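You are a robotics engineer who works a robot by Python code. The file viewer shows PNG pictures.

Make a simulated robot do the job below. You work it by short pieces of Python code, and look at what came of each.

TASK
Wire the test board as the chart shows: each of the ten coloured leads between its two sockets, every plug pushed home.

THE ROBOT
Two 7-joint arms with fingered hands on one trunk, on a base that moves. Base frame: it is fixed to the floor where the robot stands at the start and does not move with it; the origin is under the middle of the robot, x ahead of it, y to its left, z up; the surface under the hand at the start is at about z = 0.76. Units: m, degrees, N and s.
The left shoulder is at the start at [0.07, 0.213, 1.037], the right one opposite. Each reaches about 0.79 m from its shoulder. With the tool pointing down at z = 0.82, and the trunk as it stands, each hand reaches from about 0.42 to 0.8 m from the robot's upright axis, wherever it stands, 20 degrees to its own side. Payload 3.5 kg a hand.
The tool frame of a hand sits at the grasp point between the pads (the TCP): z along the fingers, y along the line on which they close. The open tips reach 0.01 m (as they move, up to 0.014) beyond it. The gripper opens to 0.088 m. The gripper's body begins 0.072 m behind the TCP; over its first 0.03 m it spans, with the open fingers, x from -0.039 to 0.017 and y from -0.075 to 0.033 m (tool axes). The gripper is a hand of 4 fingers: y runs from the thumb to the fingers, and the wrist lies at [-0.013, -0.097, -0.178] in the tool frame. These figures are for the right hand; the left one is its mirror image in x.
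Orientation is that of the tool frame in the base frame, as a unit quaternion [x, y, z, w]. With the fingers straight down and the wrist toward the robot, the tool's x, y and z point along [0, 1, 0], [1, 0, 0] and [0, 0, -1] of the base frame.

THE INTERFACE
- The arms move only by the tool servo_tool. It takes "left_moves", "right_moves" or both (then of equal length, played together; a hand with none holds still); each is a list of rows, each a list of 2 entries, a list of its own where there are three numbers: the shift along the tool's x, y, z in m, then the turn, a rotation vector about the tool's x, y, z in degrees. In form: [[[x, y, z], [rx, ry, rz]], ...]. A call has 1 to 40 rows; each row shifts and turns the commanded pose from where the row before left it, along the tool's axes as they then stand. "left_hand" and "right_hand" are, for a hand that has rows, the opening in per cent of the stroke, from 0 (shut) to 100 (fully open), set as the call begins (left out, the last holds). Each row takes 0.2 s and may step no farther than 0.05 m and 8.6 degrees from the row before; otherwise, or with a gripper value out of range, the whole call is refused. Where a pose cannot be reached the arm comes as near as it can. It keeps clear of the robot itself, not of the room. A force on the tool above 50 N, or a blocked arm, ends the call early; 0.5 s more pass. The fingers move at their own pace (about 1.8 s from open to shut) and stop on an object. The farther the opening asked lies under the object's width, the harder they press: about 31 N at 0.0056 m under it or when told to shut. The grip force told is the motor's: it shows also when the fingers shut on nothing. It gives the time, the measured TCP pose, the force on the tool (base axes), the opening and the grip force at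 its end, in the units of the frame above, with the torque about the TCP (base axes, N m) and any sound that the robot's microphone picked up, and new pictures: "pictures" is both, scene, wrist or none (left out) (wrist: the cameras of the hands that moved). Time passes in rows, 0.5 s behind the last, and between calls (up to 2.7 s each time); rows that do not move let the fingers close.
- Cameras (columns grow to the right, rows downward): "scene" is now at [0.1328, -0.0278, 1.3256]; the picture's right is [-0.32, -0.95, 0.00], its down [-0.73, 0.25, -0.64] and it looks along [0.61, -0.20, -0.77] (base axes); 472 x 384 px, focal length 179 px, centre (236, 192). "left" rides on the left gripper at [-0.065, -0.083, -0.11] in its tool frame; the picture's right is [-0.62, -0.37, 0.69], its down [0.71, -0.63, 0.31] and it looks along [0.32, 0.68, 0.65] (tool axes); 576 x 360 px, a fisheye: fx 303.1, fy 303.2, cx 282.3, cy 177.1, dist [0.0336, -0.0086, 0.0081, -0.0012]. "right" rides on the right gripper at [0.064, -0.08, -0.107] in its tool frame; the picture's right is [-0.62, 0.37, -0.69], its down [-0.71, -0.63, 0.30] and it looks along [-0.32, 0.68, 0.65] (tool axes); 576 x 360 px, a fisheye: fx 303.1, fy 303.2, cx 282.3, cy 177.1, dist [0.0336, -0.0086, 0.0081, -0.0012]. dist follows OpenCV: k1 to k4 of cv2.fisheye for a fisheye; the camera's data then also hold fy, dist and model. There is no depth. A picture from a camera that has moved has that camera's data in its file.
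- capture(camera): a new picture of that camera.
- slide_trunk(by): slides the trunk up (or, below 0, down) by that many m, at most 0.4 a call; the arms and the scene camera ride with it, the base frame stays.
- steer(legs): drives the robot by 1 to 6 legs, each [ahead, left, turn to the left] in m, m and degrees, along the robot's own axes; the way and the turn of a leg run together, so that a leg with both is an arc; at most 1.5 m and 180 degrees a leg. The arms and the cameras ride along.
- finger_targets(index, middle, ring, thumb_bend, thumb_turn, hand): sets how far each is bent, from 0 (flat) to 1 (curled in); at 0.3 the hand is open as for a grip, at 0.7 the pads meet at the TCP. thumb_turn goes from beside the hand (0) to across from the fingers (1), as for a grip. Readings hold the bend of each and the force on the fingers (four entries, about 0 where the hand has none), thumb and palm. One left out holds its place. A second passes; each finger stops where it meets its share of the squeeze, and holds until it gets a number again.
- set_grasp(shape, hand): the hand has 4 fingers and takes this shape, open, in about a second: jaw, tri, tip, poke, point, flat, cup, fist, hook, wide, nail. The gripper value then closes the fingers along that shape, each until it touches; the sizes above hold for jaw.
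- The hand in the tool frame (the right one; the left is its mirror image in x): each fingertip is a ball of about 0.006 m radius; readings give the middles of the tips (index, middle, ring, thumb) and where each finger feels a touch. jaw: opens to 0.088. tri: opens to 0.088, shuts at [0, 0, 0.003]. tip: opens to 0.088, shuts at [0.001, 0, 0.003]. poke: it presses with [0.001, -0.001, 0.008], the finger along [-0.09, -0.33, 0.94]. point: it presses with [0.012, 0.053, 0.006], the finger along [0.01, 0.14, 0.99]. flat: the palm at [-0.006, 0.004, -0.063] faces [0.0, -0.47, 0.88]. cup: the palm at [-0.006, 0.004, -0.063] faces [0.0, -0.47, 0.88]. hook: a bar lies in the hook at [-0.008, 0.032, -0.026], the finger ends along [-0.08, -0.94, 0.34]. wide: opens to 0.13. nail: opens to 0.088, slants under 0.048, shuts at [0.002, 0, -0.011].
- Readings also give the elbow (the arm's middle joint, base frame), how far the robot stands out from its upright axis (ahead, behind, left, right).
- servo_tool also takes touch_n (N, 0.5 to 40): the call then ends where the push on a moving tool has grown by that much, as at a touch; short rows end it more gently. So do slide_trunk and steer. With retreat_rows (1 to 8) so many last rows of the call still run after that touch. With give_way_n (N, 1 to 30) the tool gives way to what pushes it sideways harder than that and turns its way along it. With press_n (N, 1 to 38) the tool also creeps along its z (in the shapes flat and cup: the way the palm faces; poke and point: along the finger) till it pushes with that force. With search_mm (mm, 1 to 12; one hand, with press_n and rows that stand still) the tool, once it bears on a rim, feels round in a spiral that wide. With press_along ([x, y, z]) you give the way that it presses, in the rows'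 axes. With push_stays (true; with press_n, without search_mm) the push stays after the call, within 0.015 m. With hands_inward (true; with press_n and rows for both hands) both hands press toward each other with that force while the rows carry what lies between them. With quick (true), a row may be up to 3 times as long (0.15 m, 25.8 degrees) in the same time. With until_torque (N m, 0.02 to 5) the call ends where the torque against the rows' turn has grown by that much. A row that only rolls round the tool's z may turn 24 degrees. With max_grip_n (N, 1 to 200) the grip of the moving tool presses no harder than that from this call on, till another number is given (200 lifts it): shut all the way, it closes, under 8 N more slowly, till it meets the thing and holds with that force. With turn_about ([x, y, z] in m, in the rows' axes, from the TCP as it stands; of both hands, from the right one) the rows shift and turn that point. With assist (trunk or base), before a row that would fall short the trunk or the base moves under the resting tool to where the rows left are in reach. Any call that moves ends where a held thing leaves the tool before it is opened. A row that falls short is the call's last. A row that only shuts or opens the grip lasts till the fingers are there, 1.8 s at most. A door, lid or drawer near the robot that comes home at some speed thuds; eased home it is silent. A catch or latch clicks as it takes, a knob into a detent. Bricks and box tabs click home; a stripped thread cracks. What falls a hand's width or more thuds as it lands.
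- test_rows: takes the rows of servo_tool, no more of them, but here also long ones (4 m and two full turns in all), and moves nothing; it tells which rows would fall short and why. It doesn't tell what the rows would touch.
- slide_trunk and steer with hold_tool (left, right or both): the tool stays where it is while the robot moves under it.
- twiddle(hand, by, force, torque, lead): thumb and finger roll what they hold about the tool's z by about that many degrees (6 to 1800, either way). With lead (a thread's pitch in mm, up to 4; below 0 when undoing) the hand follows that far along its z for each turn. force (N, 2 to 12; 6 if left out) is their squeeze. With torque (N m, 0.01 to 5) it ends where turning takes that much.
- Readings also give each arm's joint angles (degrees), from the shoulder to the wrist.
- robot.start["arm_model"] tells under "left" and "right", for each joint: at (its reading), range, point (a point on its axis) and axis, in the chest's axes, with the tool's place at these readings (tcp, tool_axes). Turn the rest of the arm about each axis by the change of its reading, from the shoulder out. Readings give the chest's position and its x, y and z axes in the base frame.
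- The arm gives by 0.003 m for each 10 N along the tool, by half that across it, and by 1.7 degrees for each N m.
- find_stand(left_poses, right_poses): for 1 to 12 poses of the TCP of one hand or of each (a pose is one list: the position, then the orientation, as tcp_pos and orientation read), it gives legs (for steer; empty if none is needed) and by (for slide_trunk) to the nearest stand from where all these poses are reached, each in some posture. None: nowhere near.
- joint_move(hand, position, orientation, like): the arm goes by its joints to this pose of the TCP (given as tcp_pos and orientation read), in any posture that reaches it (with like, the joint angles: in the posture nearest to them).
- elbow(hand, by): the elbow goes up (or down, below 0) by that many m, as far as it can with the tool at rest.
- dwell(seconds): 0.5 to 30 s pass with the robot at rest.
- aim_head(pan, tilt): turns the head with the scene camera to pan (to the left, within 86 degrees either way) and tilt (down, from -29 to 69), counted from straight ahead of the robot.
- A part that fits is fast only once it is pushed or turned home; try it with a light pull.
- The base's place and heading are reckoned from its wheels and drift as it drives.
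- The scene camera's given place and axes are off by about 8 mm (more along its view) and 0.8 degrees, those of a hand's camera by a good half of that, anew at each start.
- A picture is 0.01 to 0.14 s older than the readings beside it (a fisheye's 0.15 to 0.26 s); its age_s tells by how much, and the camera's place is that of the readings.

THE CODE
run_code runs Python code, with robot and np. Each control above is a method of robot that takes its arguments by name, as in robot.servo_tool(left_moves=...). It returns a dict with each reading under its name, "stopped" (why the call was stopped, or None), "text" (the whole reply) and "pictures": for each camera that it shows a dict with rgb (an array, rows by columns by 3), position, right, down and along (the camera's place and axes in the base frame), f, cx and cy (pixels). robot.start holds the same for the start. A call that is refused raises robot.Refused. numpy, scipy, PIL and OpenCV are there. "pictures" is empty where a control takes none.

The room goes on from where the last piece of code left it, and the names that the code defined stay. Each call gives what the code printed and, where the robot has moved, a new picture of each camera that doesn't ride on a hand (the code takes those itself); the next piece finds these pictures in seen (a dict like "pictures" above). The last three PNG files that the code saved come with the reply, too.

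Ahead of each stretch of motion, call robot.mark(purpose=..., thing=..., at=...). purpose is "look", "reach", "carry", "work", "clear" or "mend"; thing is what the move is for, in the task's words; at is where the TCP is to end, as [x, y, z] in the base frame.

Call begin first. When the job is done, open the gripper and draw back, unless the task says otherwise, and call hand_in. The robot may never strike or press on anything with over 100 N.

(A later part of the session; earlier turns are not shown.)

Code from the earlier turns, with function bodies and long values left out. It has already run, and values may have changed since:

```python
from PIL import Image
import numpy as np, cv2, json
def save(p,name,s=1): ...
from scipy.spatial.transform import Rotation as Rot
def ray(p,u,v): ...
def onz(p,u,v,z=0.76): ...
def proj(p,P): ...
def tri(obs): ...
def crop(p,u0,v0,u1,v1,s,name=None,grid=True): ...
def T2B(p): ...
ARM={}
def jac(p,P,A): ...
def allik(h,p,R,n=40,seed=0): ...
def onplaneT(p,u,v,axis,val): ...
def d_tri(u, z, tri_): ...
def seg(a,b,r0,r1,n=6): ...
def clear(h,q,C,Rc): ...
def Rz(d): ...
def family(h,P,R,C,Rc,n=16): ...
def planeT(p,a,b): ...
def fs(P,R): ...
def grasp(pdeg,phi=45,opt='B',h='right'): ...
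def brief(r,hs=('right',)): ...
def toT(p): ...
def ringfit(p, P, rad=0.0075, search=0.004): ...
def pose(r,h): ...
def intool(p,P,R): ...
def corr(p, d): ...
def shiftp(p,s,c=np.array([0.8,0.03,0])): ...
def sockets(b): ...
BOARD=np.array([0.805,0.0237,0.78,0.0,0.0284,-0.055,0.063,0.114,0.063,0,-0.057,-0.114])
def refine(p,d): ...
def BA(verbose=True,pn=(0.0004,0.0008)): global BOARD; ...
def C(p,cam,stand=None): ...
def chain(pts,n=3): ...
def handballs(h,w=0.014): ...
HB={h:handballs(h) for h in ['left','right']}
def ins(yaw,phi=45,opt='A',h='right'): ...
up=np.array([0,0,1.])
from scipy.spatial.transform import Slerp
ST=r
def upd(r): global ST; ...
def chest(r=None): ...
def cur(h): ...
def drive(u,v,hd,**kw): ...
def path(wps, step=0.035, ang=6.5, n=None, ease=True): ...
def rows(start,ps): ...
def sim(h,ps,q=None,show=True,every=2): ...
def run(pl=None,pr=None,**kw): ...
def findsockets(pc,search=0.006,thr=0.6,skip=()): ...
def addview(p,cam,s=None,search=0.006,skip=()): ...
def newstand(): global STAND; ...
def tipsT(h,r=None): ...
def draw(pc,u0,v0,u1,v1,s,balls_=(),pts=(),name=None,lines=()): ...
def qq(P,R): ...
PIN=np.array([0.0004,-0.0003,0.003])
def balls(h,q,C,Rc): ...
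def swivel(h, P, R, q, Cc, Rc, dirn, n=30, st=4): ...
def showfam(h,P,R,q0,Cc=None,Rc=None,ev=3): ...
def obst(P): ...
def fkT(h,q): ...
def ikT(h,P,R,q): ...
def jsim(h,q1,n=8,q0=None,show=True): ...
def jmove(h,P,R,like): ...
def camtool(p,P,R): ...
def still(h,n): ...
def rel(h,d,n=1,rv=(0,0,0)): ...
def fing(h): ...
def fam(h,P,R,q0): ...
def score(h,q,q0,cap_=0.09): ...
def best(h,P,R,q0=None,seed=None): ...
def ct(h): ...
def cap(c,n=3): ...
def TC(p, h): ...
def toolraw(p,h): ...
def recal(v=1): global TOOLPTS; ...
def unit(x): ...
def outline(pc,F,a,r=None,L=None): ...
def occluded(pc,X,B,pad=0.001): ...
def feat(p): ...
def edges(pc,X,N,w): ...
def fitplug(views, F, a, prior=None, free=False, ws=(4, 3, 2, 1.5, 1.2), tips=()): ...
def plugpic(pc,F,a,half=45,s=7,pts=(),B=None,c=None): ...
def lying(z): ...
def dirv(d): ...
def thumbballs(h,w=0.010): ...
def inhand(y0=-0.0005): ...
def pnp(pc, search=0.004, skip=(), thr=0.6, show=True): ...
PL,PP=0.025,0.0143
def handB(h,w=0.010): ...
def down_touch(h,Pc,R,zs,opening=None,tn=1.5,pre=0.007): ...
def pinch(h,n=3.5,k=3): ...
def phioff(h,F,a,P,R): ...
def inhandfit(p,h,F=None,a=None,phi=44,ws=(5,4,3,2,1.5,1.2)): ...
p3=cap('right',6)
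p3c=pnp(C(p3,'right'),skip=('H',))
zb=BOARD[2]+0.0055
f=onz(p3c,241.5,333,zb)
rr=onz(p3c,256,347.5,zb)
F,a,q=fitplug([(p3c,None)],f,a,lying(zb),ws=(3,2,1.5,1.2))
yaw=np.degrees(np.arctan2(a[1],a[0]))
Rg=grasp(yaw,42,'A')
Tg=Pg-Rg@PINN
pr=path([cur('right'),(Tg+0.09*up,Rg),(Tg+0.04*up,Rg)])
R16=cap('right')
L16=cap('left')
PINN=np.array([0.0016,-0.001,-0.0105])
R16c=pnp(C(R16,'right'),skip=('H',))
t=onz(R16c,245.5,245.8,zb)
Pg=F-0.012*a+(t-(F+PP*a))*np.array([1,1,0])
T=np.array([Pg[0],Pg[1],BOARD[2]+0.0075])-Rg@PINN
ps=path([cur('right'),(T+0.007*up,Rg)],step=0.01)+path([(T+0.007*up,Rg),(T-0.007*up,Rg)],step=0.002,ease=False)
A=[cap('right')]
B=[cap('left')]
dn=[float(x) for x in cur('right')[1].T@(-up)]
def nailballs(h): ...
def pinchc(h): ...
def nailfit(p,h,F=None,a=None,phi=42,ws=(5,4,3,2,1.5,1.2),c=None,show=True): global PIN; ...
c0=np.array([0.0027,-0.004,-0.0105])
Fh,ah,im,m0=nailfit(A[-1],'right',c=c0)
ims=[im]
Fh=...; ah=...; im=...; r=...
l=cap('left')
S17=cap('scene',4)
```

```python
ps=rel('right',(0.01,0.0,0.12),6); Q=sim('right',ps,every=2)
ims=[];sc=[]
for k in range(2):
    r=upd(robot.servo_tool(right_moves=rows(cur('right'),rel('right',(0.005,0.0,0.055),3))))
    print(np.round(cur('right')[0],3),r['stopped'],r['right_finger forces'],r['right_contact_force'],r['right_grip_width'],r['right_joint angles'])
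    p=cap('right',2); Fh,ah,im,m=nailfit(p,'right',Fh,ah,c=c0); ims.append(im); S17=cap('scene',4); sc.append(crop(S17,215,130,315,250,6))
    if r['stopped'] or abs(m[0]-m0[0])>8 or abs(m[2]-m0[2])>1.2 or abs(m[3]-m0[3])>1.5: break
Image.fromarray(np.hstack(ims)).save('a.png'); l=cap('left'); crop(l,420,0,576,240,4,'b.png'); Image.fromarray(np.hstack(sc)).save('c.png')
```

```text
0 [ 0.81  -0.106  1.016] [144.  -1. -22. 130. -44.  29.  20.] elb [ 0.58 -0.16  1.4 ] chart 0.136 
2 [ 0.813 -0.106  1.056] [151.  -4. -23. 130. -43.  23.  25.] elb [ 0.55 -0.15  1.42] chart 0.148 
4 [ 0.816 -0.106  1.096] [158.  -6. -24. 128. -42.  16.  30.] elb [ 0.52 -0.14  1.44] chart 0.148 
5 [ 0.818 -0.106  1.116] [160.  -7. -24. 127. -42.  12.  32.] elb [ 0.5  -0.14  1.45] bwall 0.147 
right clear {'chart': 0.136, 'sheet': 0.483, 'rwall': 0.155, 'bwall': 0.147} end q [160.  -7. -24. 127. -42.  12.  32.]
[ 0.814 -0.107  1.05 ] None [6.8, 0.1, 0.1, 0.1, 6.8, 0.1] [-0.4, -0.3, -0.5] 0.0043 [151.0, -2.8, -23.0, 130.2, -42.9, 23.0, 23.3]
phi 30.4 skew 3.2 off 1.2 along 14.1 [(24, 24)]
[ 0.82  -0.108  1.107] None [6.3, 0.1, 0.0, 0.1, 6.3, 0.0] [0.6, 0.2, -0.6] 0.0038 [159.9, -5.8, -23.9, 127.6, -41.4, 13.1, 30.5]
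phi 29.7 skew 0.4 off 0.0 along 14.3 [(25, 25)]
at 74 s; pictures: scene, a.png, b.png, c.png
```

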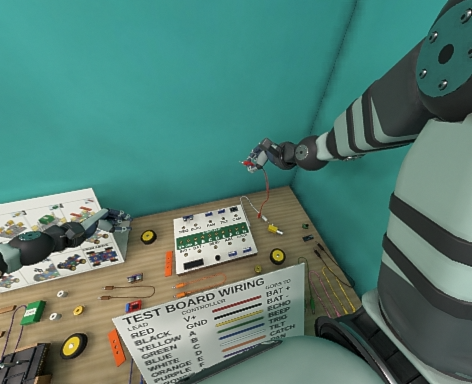

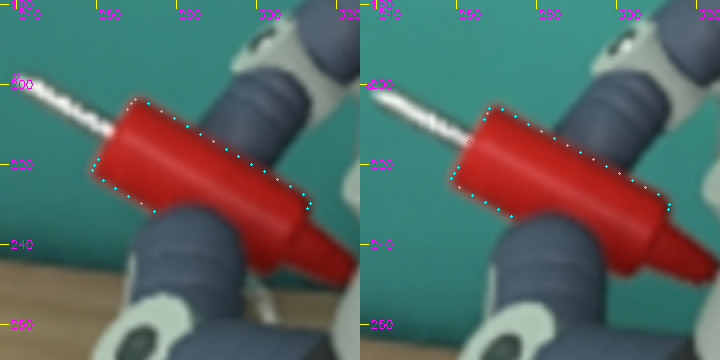

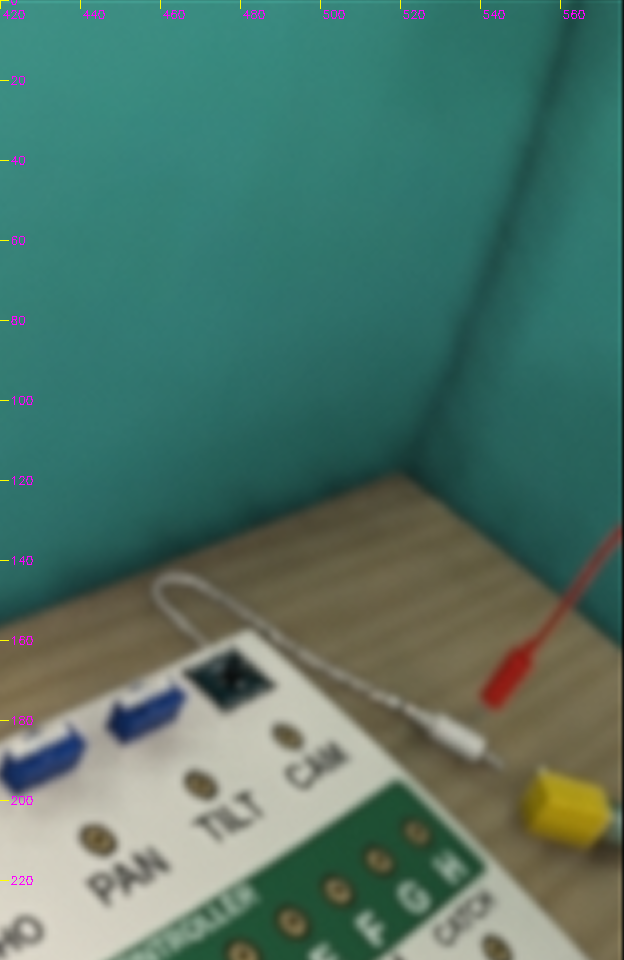

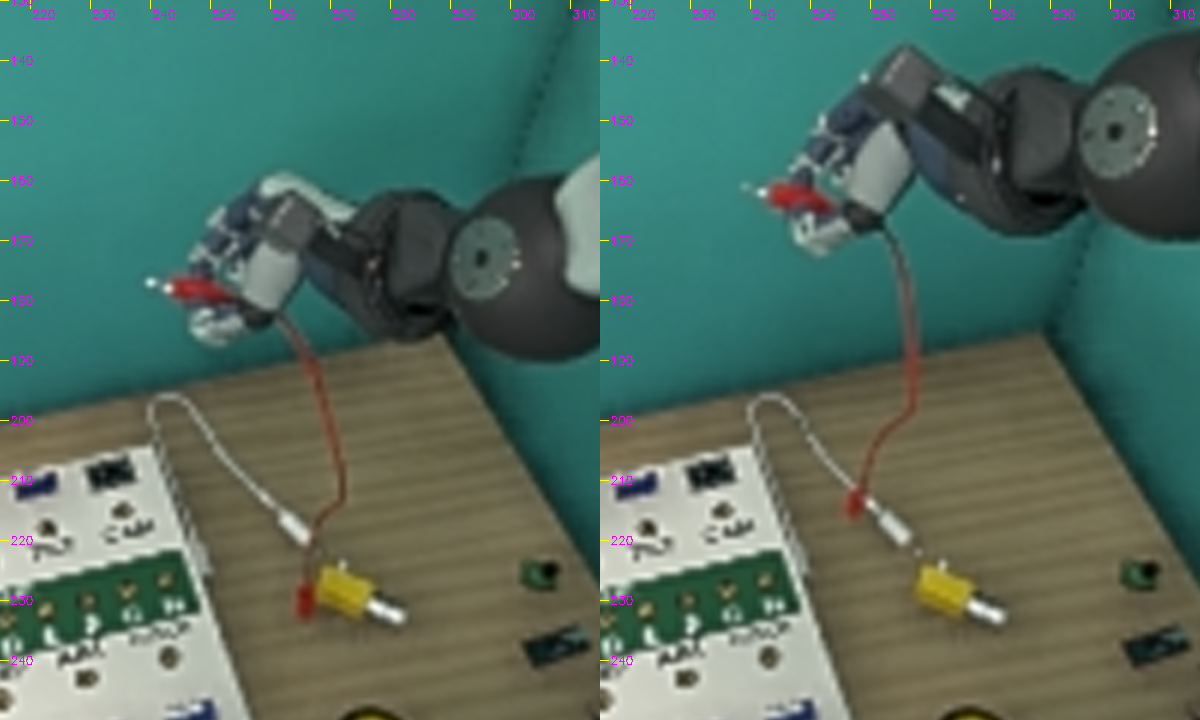

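```python
S18=cap('scene',8); R18=cap('right',2); L18=cap('left',2); S18c=C(S18,'scene'); L18c=C(L18,'left'); P_,R_=cur('right')
Image.fromarray(np.hstack([crop(S18,230,145,270,225,10),crop(L18,500,120,576,200,10)])).save('a.png')
Rt=TC(R18,'right'); n1=np.cross(Fh-Rt['position'],ah)
St=intool(S18c,P_,R_); n2=np.cross(ray(St,238.7,161),ray(St,253.5,164.7)); at=unit(np.cross(n1,n2)); at*=np.sign(at@ah)
print(at,np.degrees(np.arctan2(at[2],at[0])),np.degrees(np.arcsin(at[1])),'planes angle',np.degrees(np.arccos(abs(unit(n1)@unit(n2)))))
def insR(at,yaw,h='right'):
    # tool orientation with the plug axis `at` straight down and the fingers heading to `yaw`
    at=unit(at); z=np.array([0,0,1.]); ht=unit(z-(z@at)*at); A=np.column_stack([at,ht,np.cross(at,ht)])
    d=np.array([0,0,-1.]); hw=dirv(yaw); return np.column_stack([d,hw,np.cross(d,hw)])@A.T
at=unit([np.cos(np.radians(40)),0.12,np.sin(np.radians(40))])
SK=sockets(BOARD)
for yaw in (10,25,40):
    R1=insR(at,yaw); print(yaw)
    ps=path([cur('right'),(np.array([0.79,0.02,1.09]),R1),(SK['V+']+np.array([0,-0.03,0.15]),R1),(SK['V+']+0.012*up,R1)])
    Q=sim('right',ps,every=5)
```

```text
[ 0.91181448 -0.06312567  0.40572097] 23.987150845420963 -3.6192407238724535 planes angle 15.219829316348031
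10
0 [ 0.819 -0.108  1.107] [159.  -5. -24. 127. -42.  14.  27.] elb [ 0.51 -0.15  1.44] bwall 0.146 
5 [ 0.808 -0.099  1.106] [158.  -3. -25. 129. -51.  17. -11.] elb [ 0.52 -0.16  1.44] rwall 0.147 
10 [ 0.799 -0.077  1.104] [157.  -3. -24. 129. -58.  16. -45.] elb [ 0.52 -0.16  1.44] chart 0.148 
15 [ 0.793 -0.044  1.1  ] [156.  -7. -21. 128. -62.  13. -73.] elb [ 0.52 -0.13  1.43] chart 0.139 
20 [ 7.900e-01 -1.000e-03  1.094e+00] [156. -15. -17. 125. -63.  11. -96.] elb [ 0.52 -0.09  1.43] chart 0.144 
25 [0.79  0.078 1.028] [ 149.  -22.   -1.  120.  -50.   22. -101.] elb [ 0.54 -0.05  1.4 ] chart 0.128 
30 [0.79  0.149 0.858] [ 115.  -22.   11.  102.  -28.   36. -105.] elb [ 0.63 -0.04  1.27] chart 0.097 
32 [0.79  0.155 0.806] [ 104.  -22.    9.   93.  -27.   37. -107.] elb [ 0.64 -0.04  1.21] chart 0.092 
right clear {'chart': 0.092, 'sheet': 0.194, 'rwall': 0.146, 'bwall': 0.146} end q [ 104.  -22.    9.   93.  -27.   37. -107.]
25
0 [ 0.819 -0.108  1.107] [159.  -5. -24. 127. -42.  14.  26.] elb [ 0.51 -0.15  1.44] bwall 0.146 
5 [ 0.809 -0.1    1.106] [157.   1. -26. 128. -54.  17. -14.] elb [ 0.52 -0.18  1.44] rwall 0.132 
10 [ 0.8   -0.082  1.104] [154.   4. -25. 127. -63.  13. -50.] elb [ 0.54 -0.19  1.43] rwall 0.123 
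15 [ 0.794 -0.053  1.101] [151.   3. -23. 124. -68.   7. -78.] elb [ 0.55 -0.18  1.42] rwall 0.135 
20 [ 0.791 -0.016  1.096] [ 150.   -4.  -20.  120.  -70.    1. -100.] elb [ 0.55 -0.15  1.42] chart 0.148 
25 [0.79  0.033 1.081] [ 149.  -14.  -15.  115.  -69.    0. -115.] elb [ 0.55 -0.1   1.41] chart 0.148 
30 [0.79  0.132 0.923] [ 124.  -22.   -1.  104.  -53.   21. -116.] elb [ 0.62 -0.04  1.31] chart 0.137 
34 [0.79  0.155 0.806] [ 101.  -22.   -1.   87.  -45.   25. -119.] elb [ 0.65 -0.04  1.2 ] chart 0.105 
right clear {'chart': 0.105, 'sheet': 0.2, 'rwall': 0.123, 'bwall': 0.146} end q [ 101.  -22.   -1.   87.  -45.   25. -119.]
40
0 [ 0.819 -0.108  1.107] [159.  -5. -24. 127. -43.  14.  26.] elb [ 0.51 -0.15  1.44] bwall 0.146 
5 [ 0.809 -0.102  1.106] [155.   5. -26. 128. -56.  17. -17.] elb [ 0.53 -0.2   1.43] rwall 0.119 
10 [ 0.802 -0.086  1.105] [151.  11. -25. 124. -67.  10. -53.] elb [ 0.55 -0.23  1.42] rwall 0.100 
15 [ 0.796 -0.061  1.102] [147.  10. -23. 119. -74.   0. -79.] elb [ 0.57 -0.22  1.4 ] rwall 0.104 
20 [ 0.792 -0.029  1.098] [144.   5. -21. 112. -77.  -8. -99.] elb [ 0.58 -0.19  1.4 ] rwall 0.130 
25 [0.79  0.011 1.091] [ 143.   -5.  -18.  105.  -78.  -14. -118.] elb [ 0.58 -0.14  1.4 ] chart 0.148 
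30 [0.79  0.104 0.987] [ 129.  -16.   -9.  100.  -68.    1. -123.] elb [ 0.61 -0.08  1.33] chart 0.146 
35 [0.79  0.154 0.822] [ 100.  -19.   -6.   79.  -57.    9. -126.] elb [ 0.66 -0.06  1.2 ] chart 0.102 
36 [0.79  0.155 0.806] [  97.  -19.   -7.   76.  -56.    9. -126.] elb [ 0.66 -0.06  1.18] chart 0.093 
right clear {'chart': 0.093, 'sheet': 0.204, 'rwall': 0.099, 'bwall': 0.146} end q [  97.  -19.   -7.   76.  -56.    9. -126.]
at 75 s; pictures: a.png
```

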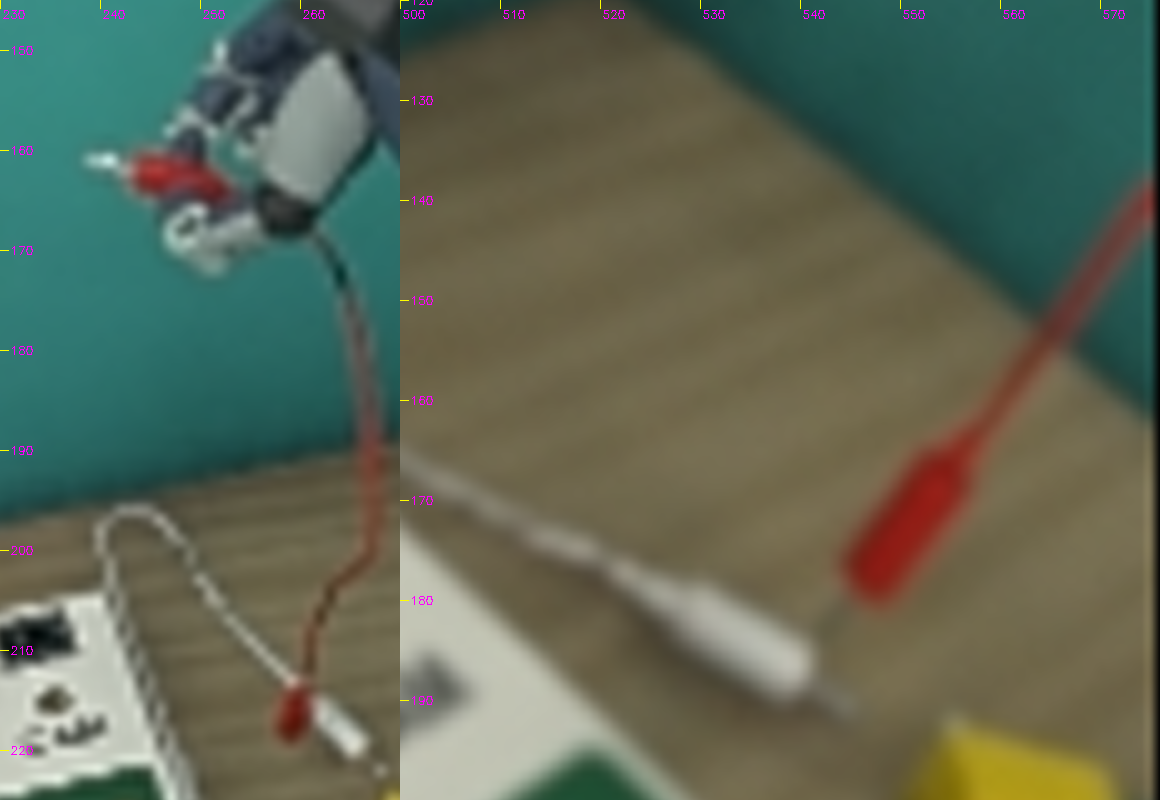

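```python
print(tri([(S18c,259.3,216.5),(L18c,550.5,172.5)]))
R1=insR(at,30); Rm=Slerp([0,1],Rot.from_matrix([cur('right')[1],R1]))(0.4).as_matrix()
ps=path([cur('right'),(np.array([0.80,-0.08,1.13]),Rm),(np.array([0.78,0.03,1.08]),R1)],ang=7.5)
Q=sim('right',ps,show=False)
robot.mark(purpose='carry',thing='red lead',at=list(T2B(SK['V+']+0.015*up)))
r=run(pr=ps); fing('right')
R19=cap('right');L19=cap('left');S19=cap('scene',4); save(R19,'a.png',2); save(L19,'b.png',2); crop(S19,160,130,300,280,6,'c.png')
_=nailfit(R19,'right',Fh,ah,c=c0)
```

```text
(array([ 0.8036277 , -0.17041619,  0.82835909]), [array([-0. , -0.3]), array([0.2, 0.8])])
right clear {'chart': 0.148, 'sheet': 0.367, 'rwall': 0.121, 'bwall': 0.146} end q [ 148.  -12.  -16.  115.  -72.   -4. -120.]
t 80.2 stopped None base [0.2982, -0.0469, -12.1] chest [0.2993, -0.0476, 1.1765]
right T [0.7799 0.0321 1.078 ] F [0.5, -0.4, -0.3] w 0.0038 gf 4.4 q [149.8, -8.7, -12.1, 116.4, -66.1, -5.2, -120.8] elbT [ 0.553 -0.123  1.416]
  err right [-0.1  2.1 -2. ] [-0.4 -0.2 -0.3]
right ff [6.4, 0.1, 0.0, 0.0, 6.5, 0.0] tips [0.0024, 0.0045, -0.0102] [0.002, -0.0148, -0.0115] ['right_touch: [[0.0031, 0.0012, -0.0102], -, -, [0.0021, -0.0113, -0.0105]]']
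phi 22.2 skew 0.4 off 0.1 along 13.8 [(17, 15)]
at 82 s; pictures: scene, a.png, b.png, c.png
```

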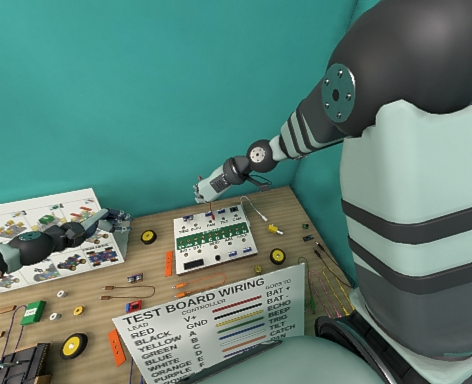

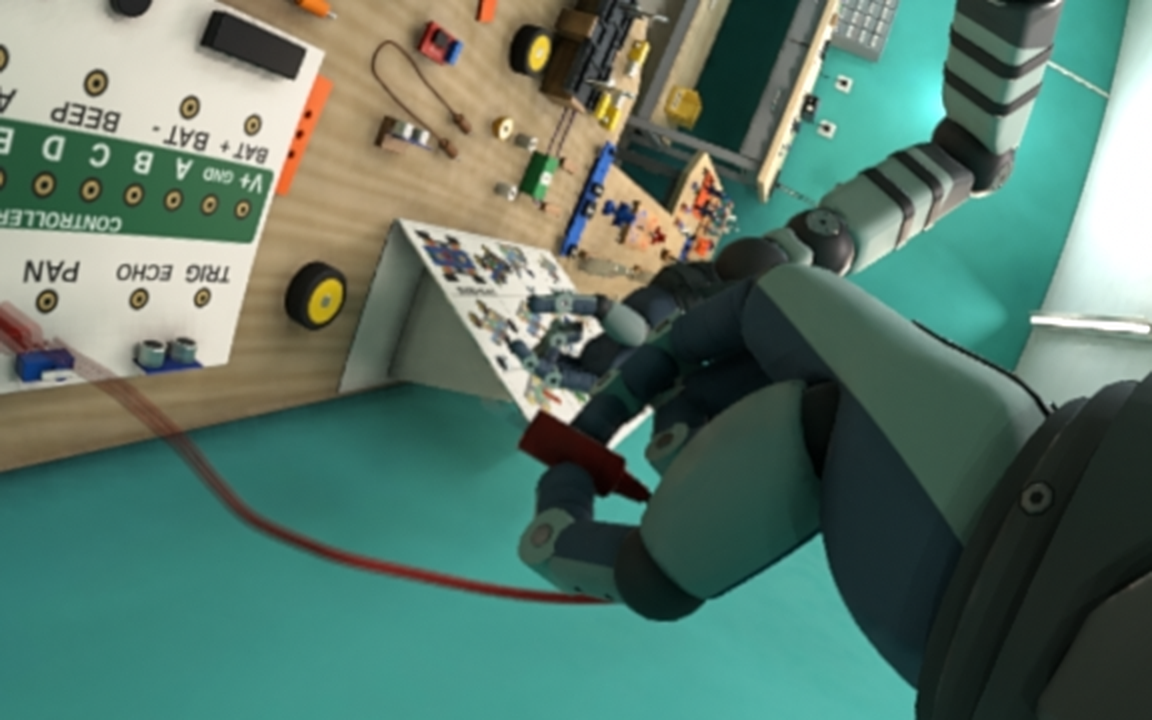

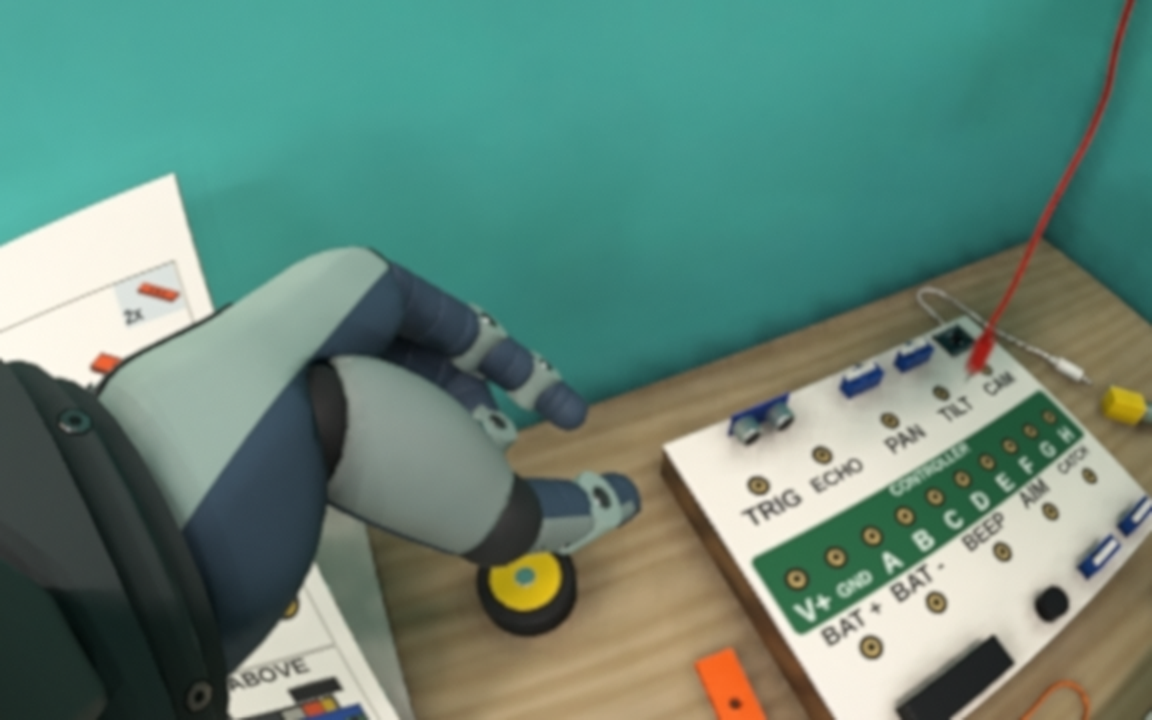

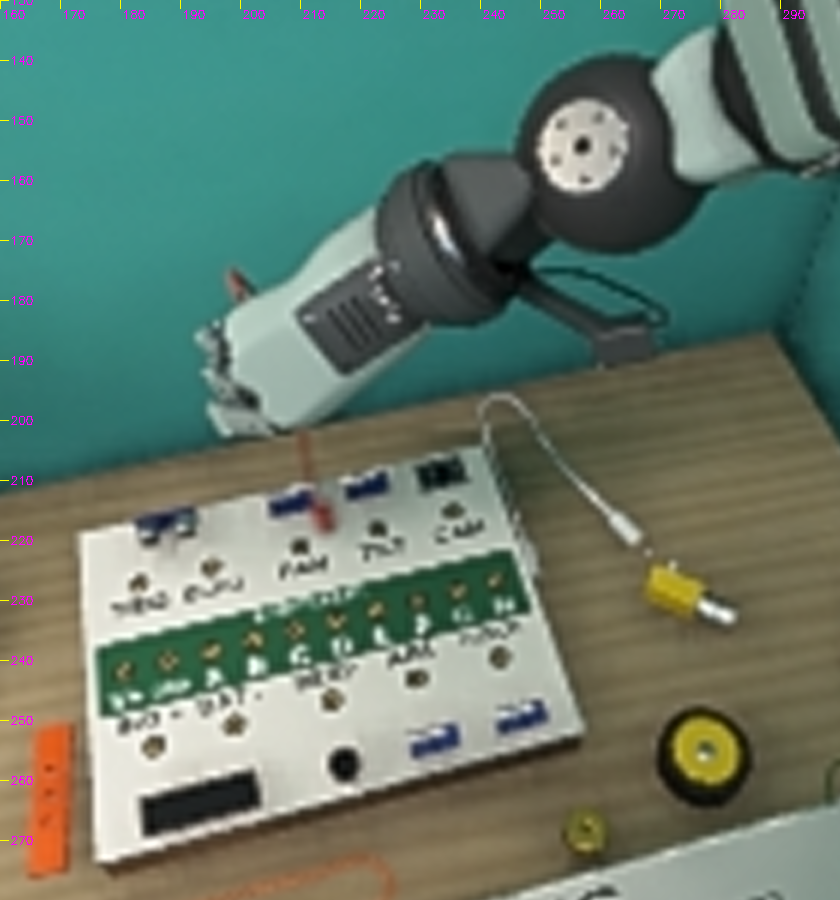

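```python
ps=path([cur('right'),(np.array([0.775,0.055,1.02]),R1),(np.array([0.783,0.125,0.92]),R1),(np.array([0.788,0.148,0.87]),R1)],step=0.025)
Q=sim('right',ps,show=False)
r=run(pr=ps); fing('right')
R20=cap('right');L20=cap('left');S20=cap('scene',4); save(R20,'a.png',2); save(L20,'b.png',2); crop(S20,150,160,290,290,7,'c.png')
_=nailfit(R20,'right',_[0],_[1],c=c0)
```

```text
right clear {'chart': 0.127, 'sheet': 0.216, 'rwall': 0.186, 'bwall': 0.188} end q [ 113.  -20.   -1.   95.  -51.   18. -122.]
t 86.7 stopped None base [0.2982, -0.0469, -12.1] chest [0.3015, -0.0471, 1.1771]
right T [0.7887 0.1484 0.8706] F [-0.1, -0.1, 0.9] w 0.0037 gf 5.4 q [112.1, -10.4, 10.6, 96.9, -41.2, 13.6, -129.8] elbT [ 0.657 -0.097  1.262]
  err right [0.7 0.4 0.6] [ 0.1 -0.1  0.1]
right ff [5.9, 0.0, 0.1, 0.0, 6.1, 0.0] tips [0.0037, 0.0048, -0.0092] [0.0033, -0.0139, -0.011] ['right_touch: [[0.0031, 0.0023, -0.0097], -, -, [0.0033, -0.0097, -0.0111]]']
phi 27.0 skew -0.3 off 0.3 along 14.4 [(16, 15)]
at 88 s; pictures: scene, a.png, b.png, c.png
```

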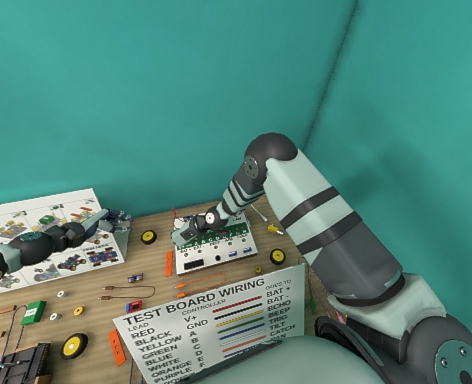

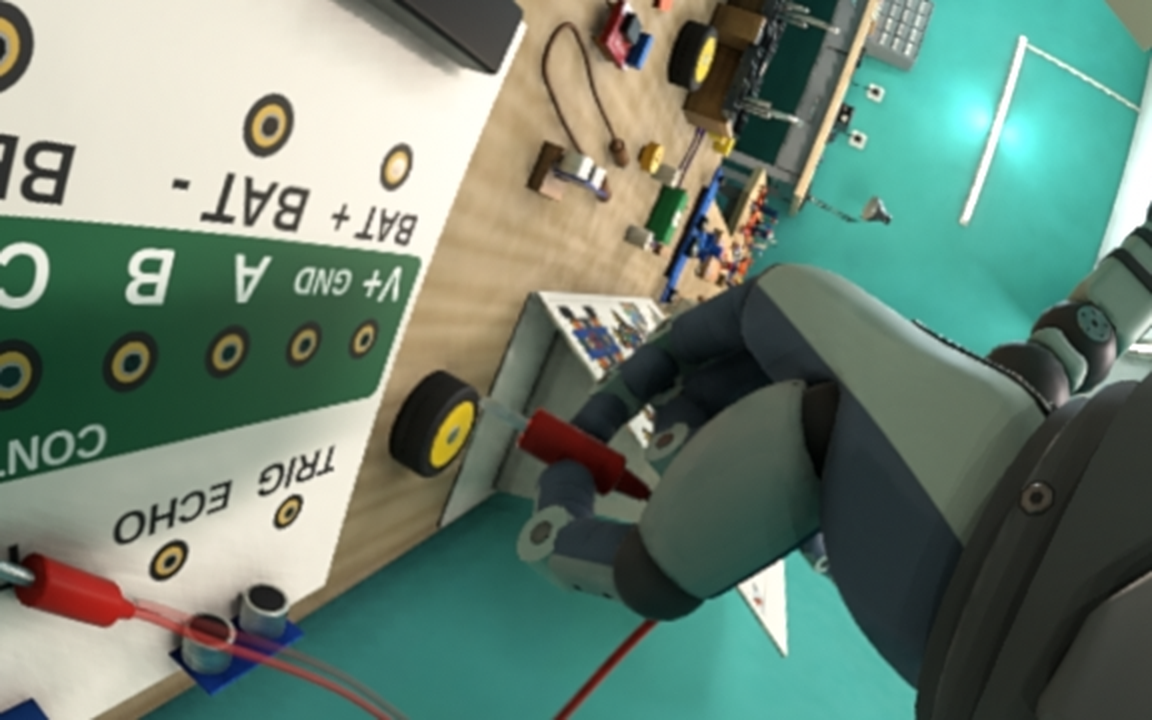

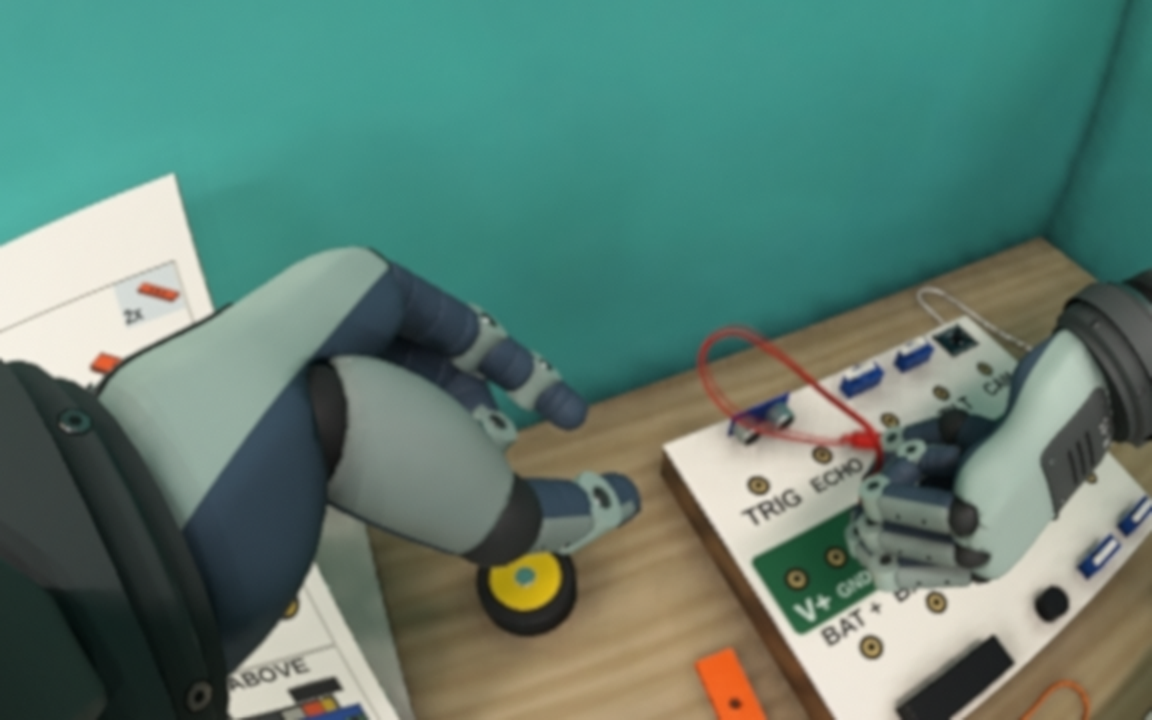

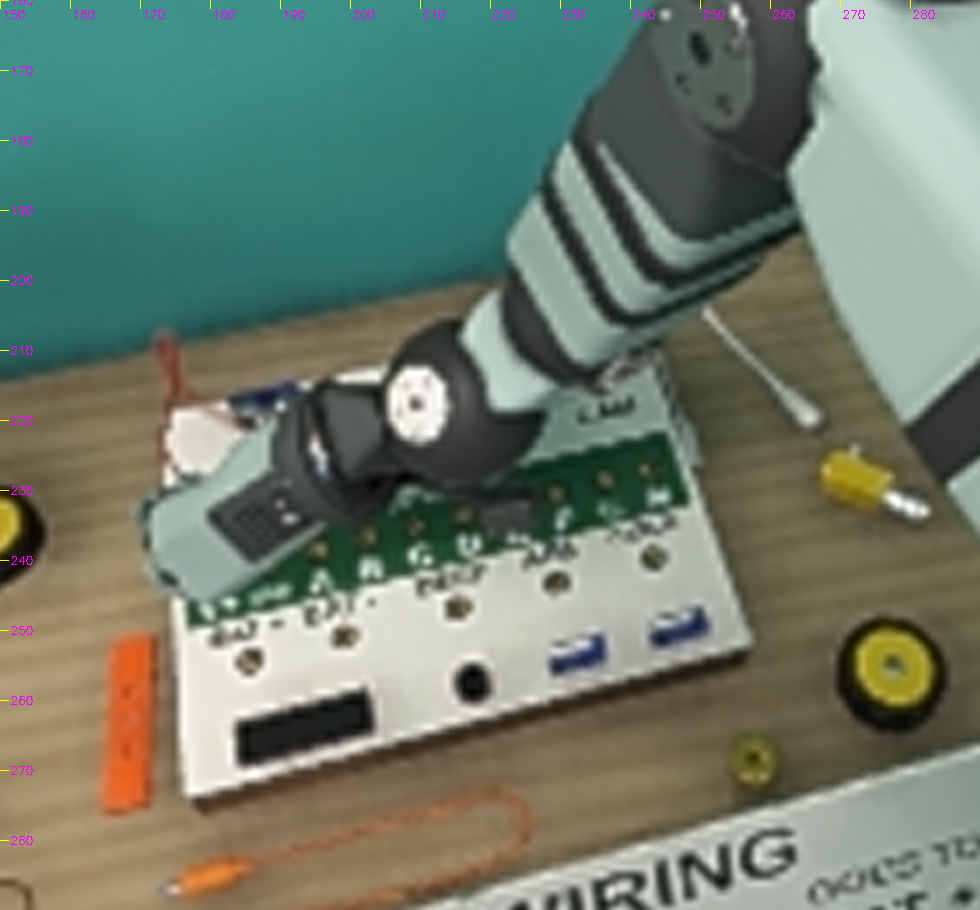

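```python
def camT(h,P,R):
    pc=TC(R20 if h=='right' else L20,h); q=dict(pc); q['position']=P+R@pc['position']
    for k in ['right','down','along']: q[k]=R@pc[k]
    return q
def armballs(h,q=None): return balls(h,np.array(ST[h+'_joint angles'] if q is None else q),*chest())
def gap(A,B): return float((np.linalg.norm(A[:,None,:3]-B[None,:,:3],axis=2)-A[:,None,3]-B[None,:,3]).min())
def observer(cam,targets,q0=None,other=None,zmin=0.84,n=400,seed=0,show=3):
    # left-hand pose that puts its camera at `cam` with all targets in the free part of the picture
    rs=np.random.RandomState(seed); q0=np.array(ST['left_joint angles'] if q0 is None else q0); Lt=TC(L20,'left'); out=[]
    other=armballs('right') if other is None else other; tg=np.array(targets); d=unit(tg.mean(0)-cam)
    for i in range(n):
        dt=ray(Lt,rs.uniform(330,520),rs.uniform(60,300)); R=Rot.from_rotvec(d*rs.uniform(-np.pi,np.pi)).as_matrix()@Rot.align_vectors([d],[dt])[0].as_matrix()
        P=cam-R@Lt['position']; hb=np.c_[HB['left'][:,:3]@R.T+P,HB['left'][:,3]]
        if (hb[:,2]-hb[:,3]).min()<zmin: continue
        uv=proj(camT('left',P,R),tg)
        if not(((uv[:,0]>335)|((uv[:,1]<115)&(uv[:,0]>20)))&(uv[:,0]<555)&(uv[:,1]>20)&(uv[:,1]<340)).all(): continue
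        q,e=ikT('left',P,R,q0)
        if e>1e-3: continue
        b=armballs('left',q); c=clear('left',q,*chest()); g=gap(b,other); rg=ARM['left']['rng']; m=np.minimum(q-rg[:,0],rg[:,1]-q).min()
        out.append((min(min(c.values()),0.05)+min(g,0.1)*0.7+min(m,20)*0.002-0.0003*np.linalg.norm(q-q0),P,R,q,min(c.values()),g))
    out.sort(key=lambda t:-t[0])
    for o in out[:show]: print('%.3f'%o[0],np.round(o[1],3),np.round(o[3]),'clr %.3f gap %.3f'%o[4:])
    return out[0][1:4] if out else None
tg=[SK['V+'],SK['V+']+0.07*up,SK['BAT+'],SK['TRIG'],SK['C'],SK['BEEP']]
for cam in [(0.67,0.31,0.91),(0.69,0.33,0.90),(0.66,0.27,0.90)]:
    print(cam); o=observer(np.array(cam),tg)
```

```text
(0.67, 0.31, 0.91)
0.111 [0.804 0.243 0.863] [ 71.  49.  41.  79. -62. -15. -51.] clr 0.063 gap 0.071
0.109 [0.802 0.238 0.863] [ 75.  49.  39.  80. -58. -19. -58.] clr 0.068 gap 0.066
0.108 [0.807 0.235 0.893] [ 79.  49.  37.  82. -61. -20. -74.] clr 0.080 gap 0.067
(0.69, 0.33, 0.9)
0.131 [0.83  0.263 0.875] [ 88.  49.  31.  83. -50. -18. -88.] clr 0.061 gap 0.098
0.129 [0.828 0.262 0.868] [ 91.  49.  29.  85. -46. -17. -91.] clr 0.062 gap 0.094
0.112 [0.817 0.244 0.864] [ 91.  46.  30.  82. -45. -24. -91.] clr 0.065 gap 0.071
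(0.66, 0.27, 0.9)
0.092 [0.809 0.22  0.884] [  94.   49.   27.  103.  -48.    3. -109.] clr 0.083 gap 0.045
0.085 [0.799 0.204 0.867] [ 86.  47.  31.  94. -51.  -9. -87.] clr 0.083 gap 0.032
0.077 [0.798 0.195 0.887] [ 75.  45.  38.  85. -64. -15. -75.] clr 0.083 gap 0.025
at 88 s; pictures: none, as the robot has not moved
```

```python
Po,Ro,qo=observer(np.array((0.69,0.33,0.90)),tg,show=1)
pl=path([cur('left'),(Po,Ro)],ang=7.5); Q=sim('left',pl,every=3); print('gap',min(gap(armballs('left',q),armballs('right')) for q in Q))
robot.mark(purpose='look',thing='red plug over socket V+',at=list(T2B(Po)))
r=run(pl=pl)
L21=cap('left');R21=cap('right'); save(L21,'a.png',2)
addview(L21,'left');addview(R21,'right')
L21c=pnp(C(L21,'left'));R21c=pnp(C(R21,'right'))
P_,R_=cur('right'); Fw,aw=P_+R_@_[0],R_@_[1]
Image.fromarray(np.hstack([plugpic(R21c,Fw,aw,45,7),plugpic(L21c,Fw,aw,45,7)])).save('b.png')
```

```text
0.131 [0.83  0.263 0.875] [ 88.  49.  31.  83. -50. -18. -88.] clr 0.061 gap 0.098
0 [0.801 0.271 0.965] [125.  60.  27. 109.  -3.  -8. -33.] elb [0.48 0.51 1.24] sheet 0.080 
3 [0.812 0.268 0.933] [113.  59.  27. 104. -20.  -7. -57.] elb [0.5  0.51 1.22] sheet 0.072 
6 [0.822 0.266 0.901] [ 99.  54.  29.  95. -37. -12. -76.] elb [0.52 0.5  1.18] sheet 0.071 
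9 [0.83  0.263 0.875] [ 88.  49.  31.  83. -50. -18. -88.] elb [0.54 0.48 1.14] sheet 0.061 
left clear {'chart': 0.126, 'sheet': 0.061, 'rwall': 0.612, 'bwall': 0.138} end q [ 88.  49.  31.  83. -50. -18. -88.]
gap 0.09672099287365168
t 90.7 stopped None base [0.2982, -0.0469, -12.1] chest [0.3015, -0.0473, 1.1771]
left T [0.8286 0.2616 0.8747] F [0.4, 0.3, 0.2] w 0.019 gf 0.1 q [88.4, 49.3, 30.1, 84.1, -51.2, -17.0, -88.2] elbT [0.542 0.482 1.144]
  err left [-1.7 -1.8 -0.2] [ 0.1 -0.   0.1]
left sockets []
right sockets ['V+', 'GND', 'A', 'B', 'BAT-', 'TRIG']
pnp 4 rms 0.12 [-3.1  0.7 -1.3] [-0.07  0.05  0.02]
at 91 s; pictures: scene, a.png, b.png
```

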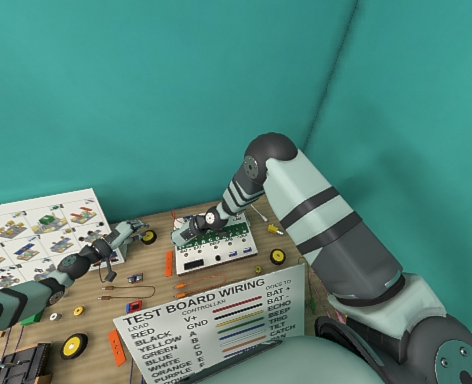

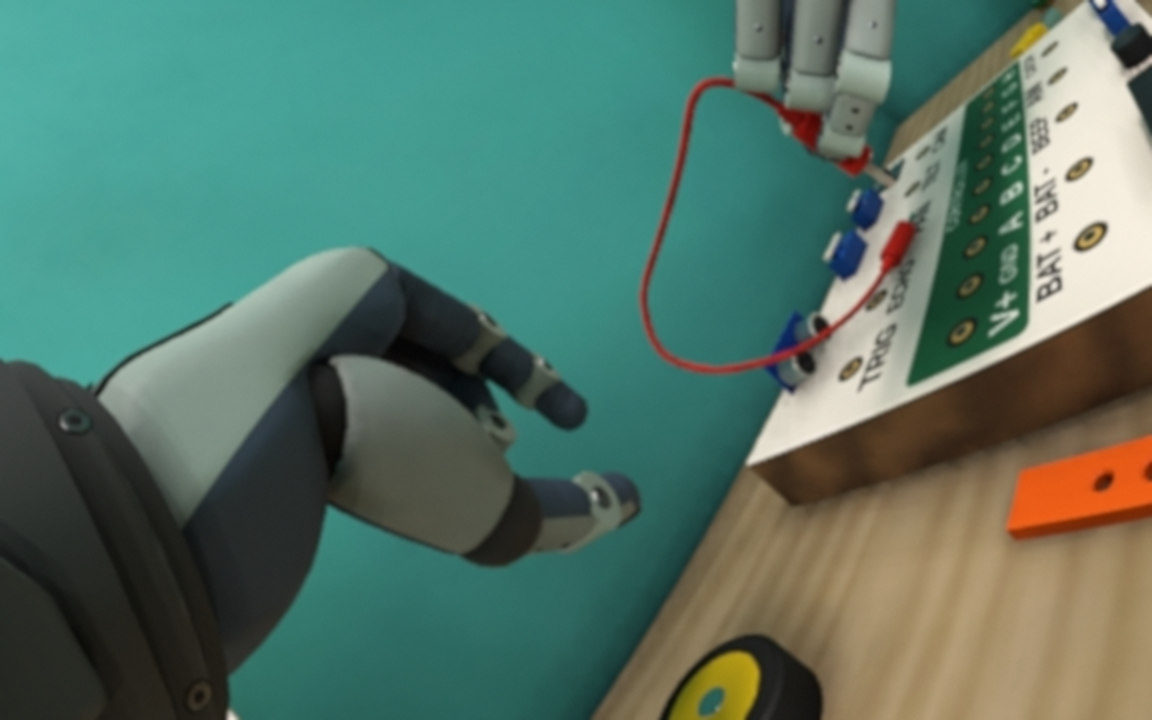

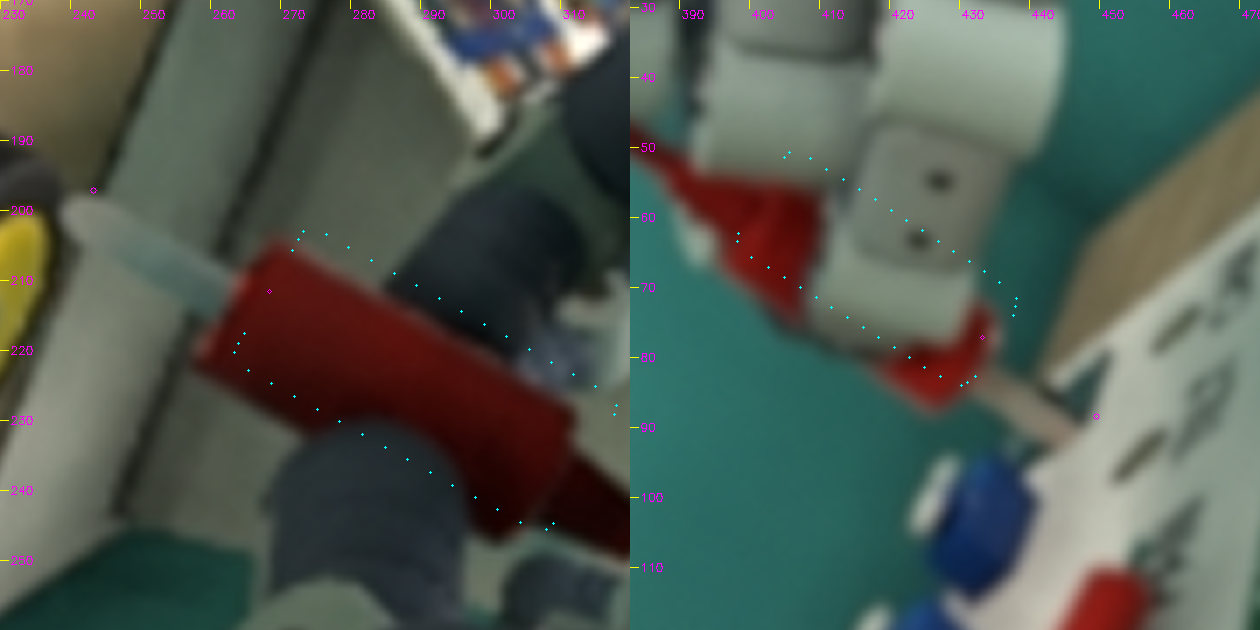

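```python
def showsock(pc,name=None,s=2,box=None):
    b=box or (0,0,576,360); return draw(pc,*b,s,pts=list(sockets(BOARD).values()),name=name)
L21c=C(L21,'left'); R21c=C(R21,'right')
showsock(L21c,'a.png',6,(400,20,576,200)); showsock(R21c,'b.png',4,(0,0,260,330))
for k in ['V+','GND','A','B','BAT+','BAT-','BEEP','TRIG']: print(k,ringfit(L21c,sockets(BOARD)[k],search=0.012))
```

```text
V+ (array([480.19069993, 165.42147031]), 0.5371013283729553)
GND (array([484.23901461, 142.34286339]), 0.49904313683509827)
A (array([491.14823459, 130.61978806]), 0.38531261682510376)
B (array([491.09160225, 113.12126368]), 0.3942211866378784)
BAT+ (array([544.3908777, 117.7133971]), 0.6998807787895203)
BAT- (array([538.42770803,  83.77419259]), 0.5964365601539612)
BEEP (array([532.50647962,  55.35538188]), 0.5524964928627014)
TRIG (array([424.19956379, 183.41146319]), 0.6735501289367676)
at 91 s; pictures: a.png, b.png
```

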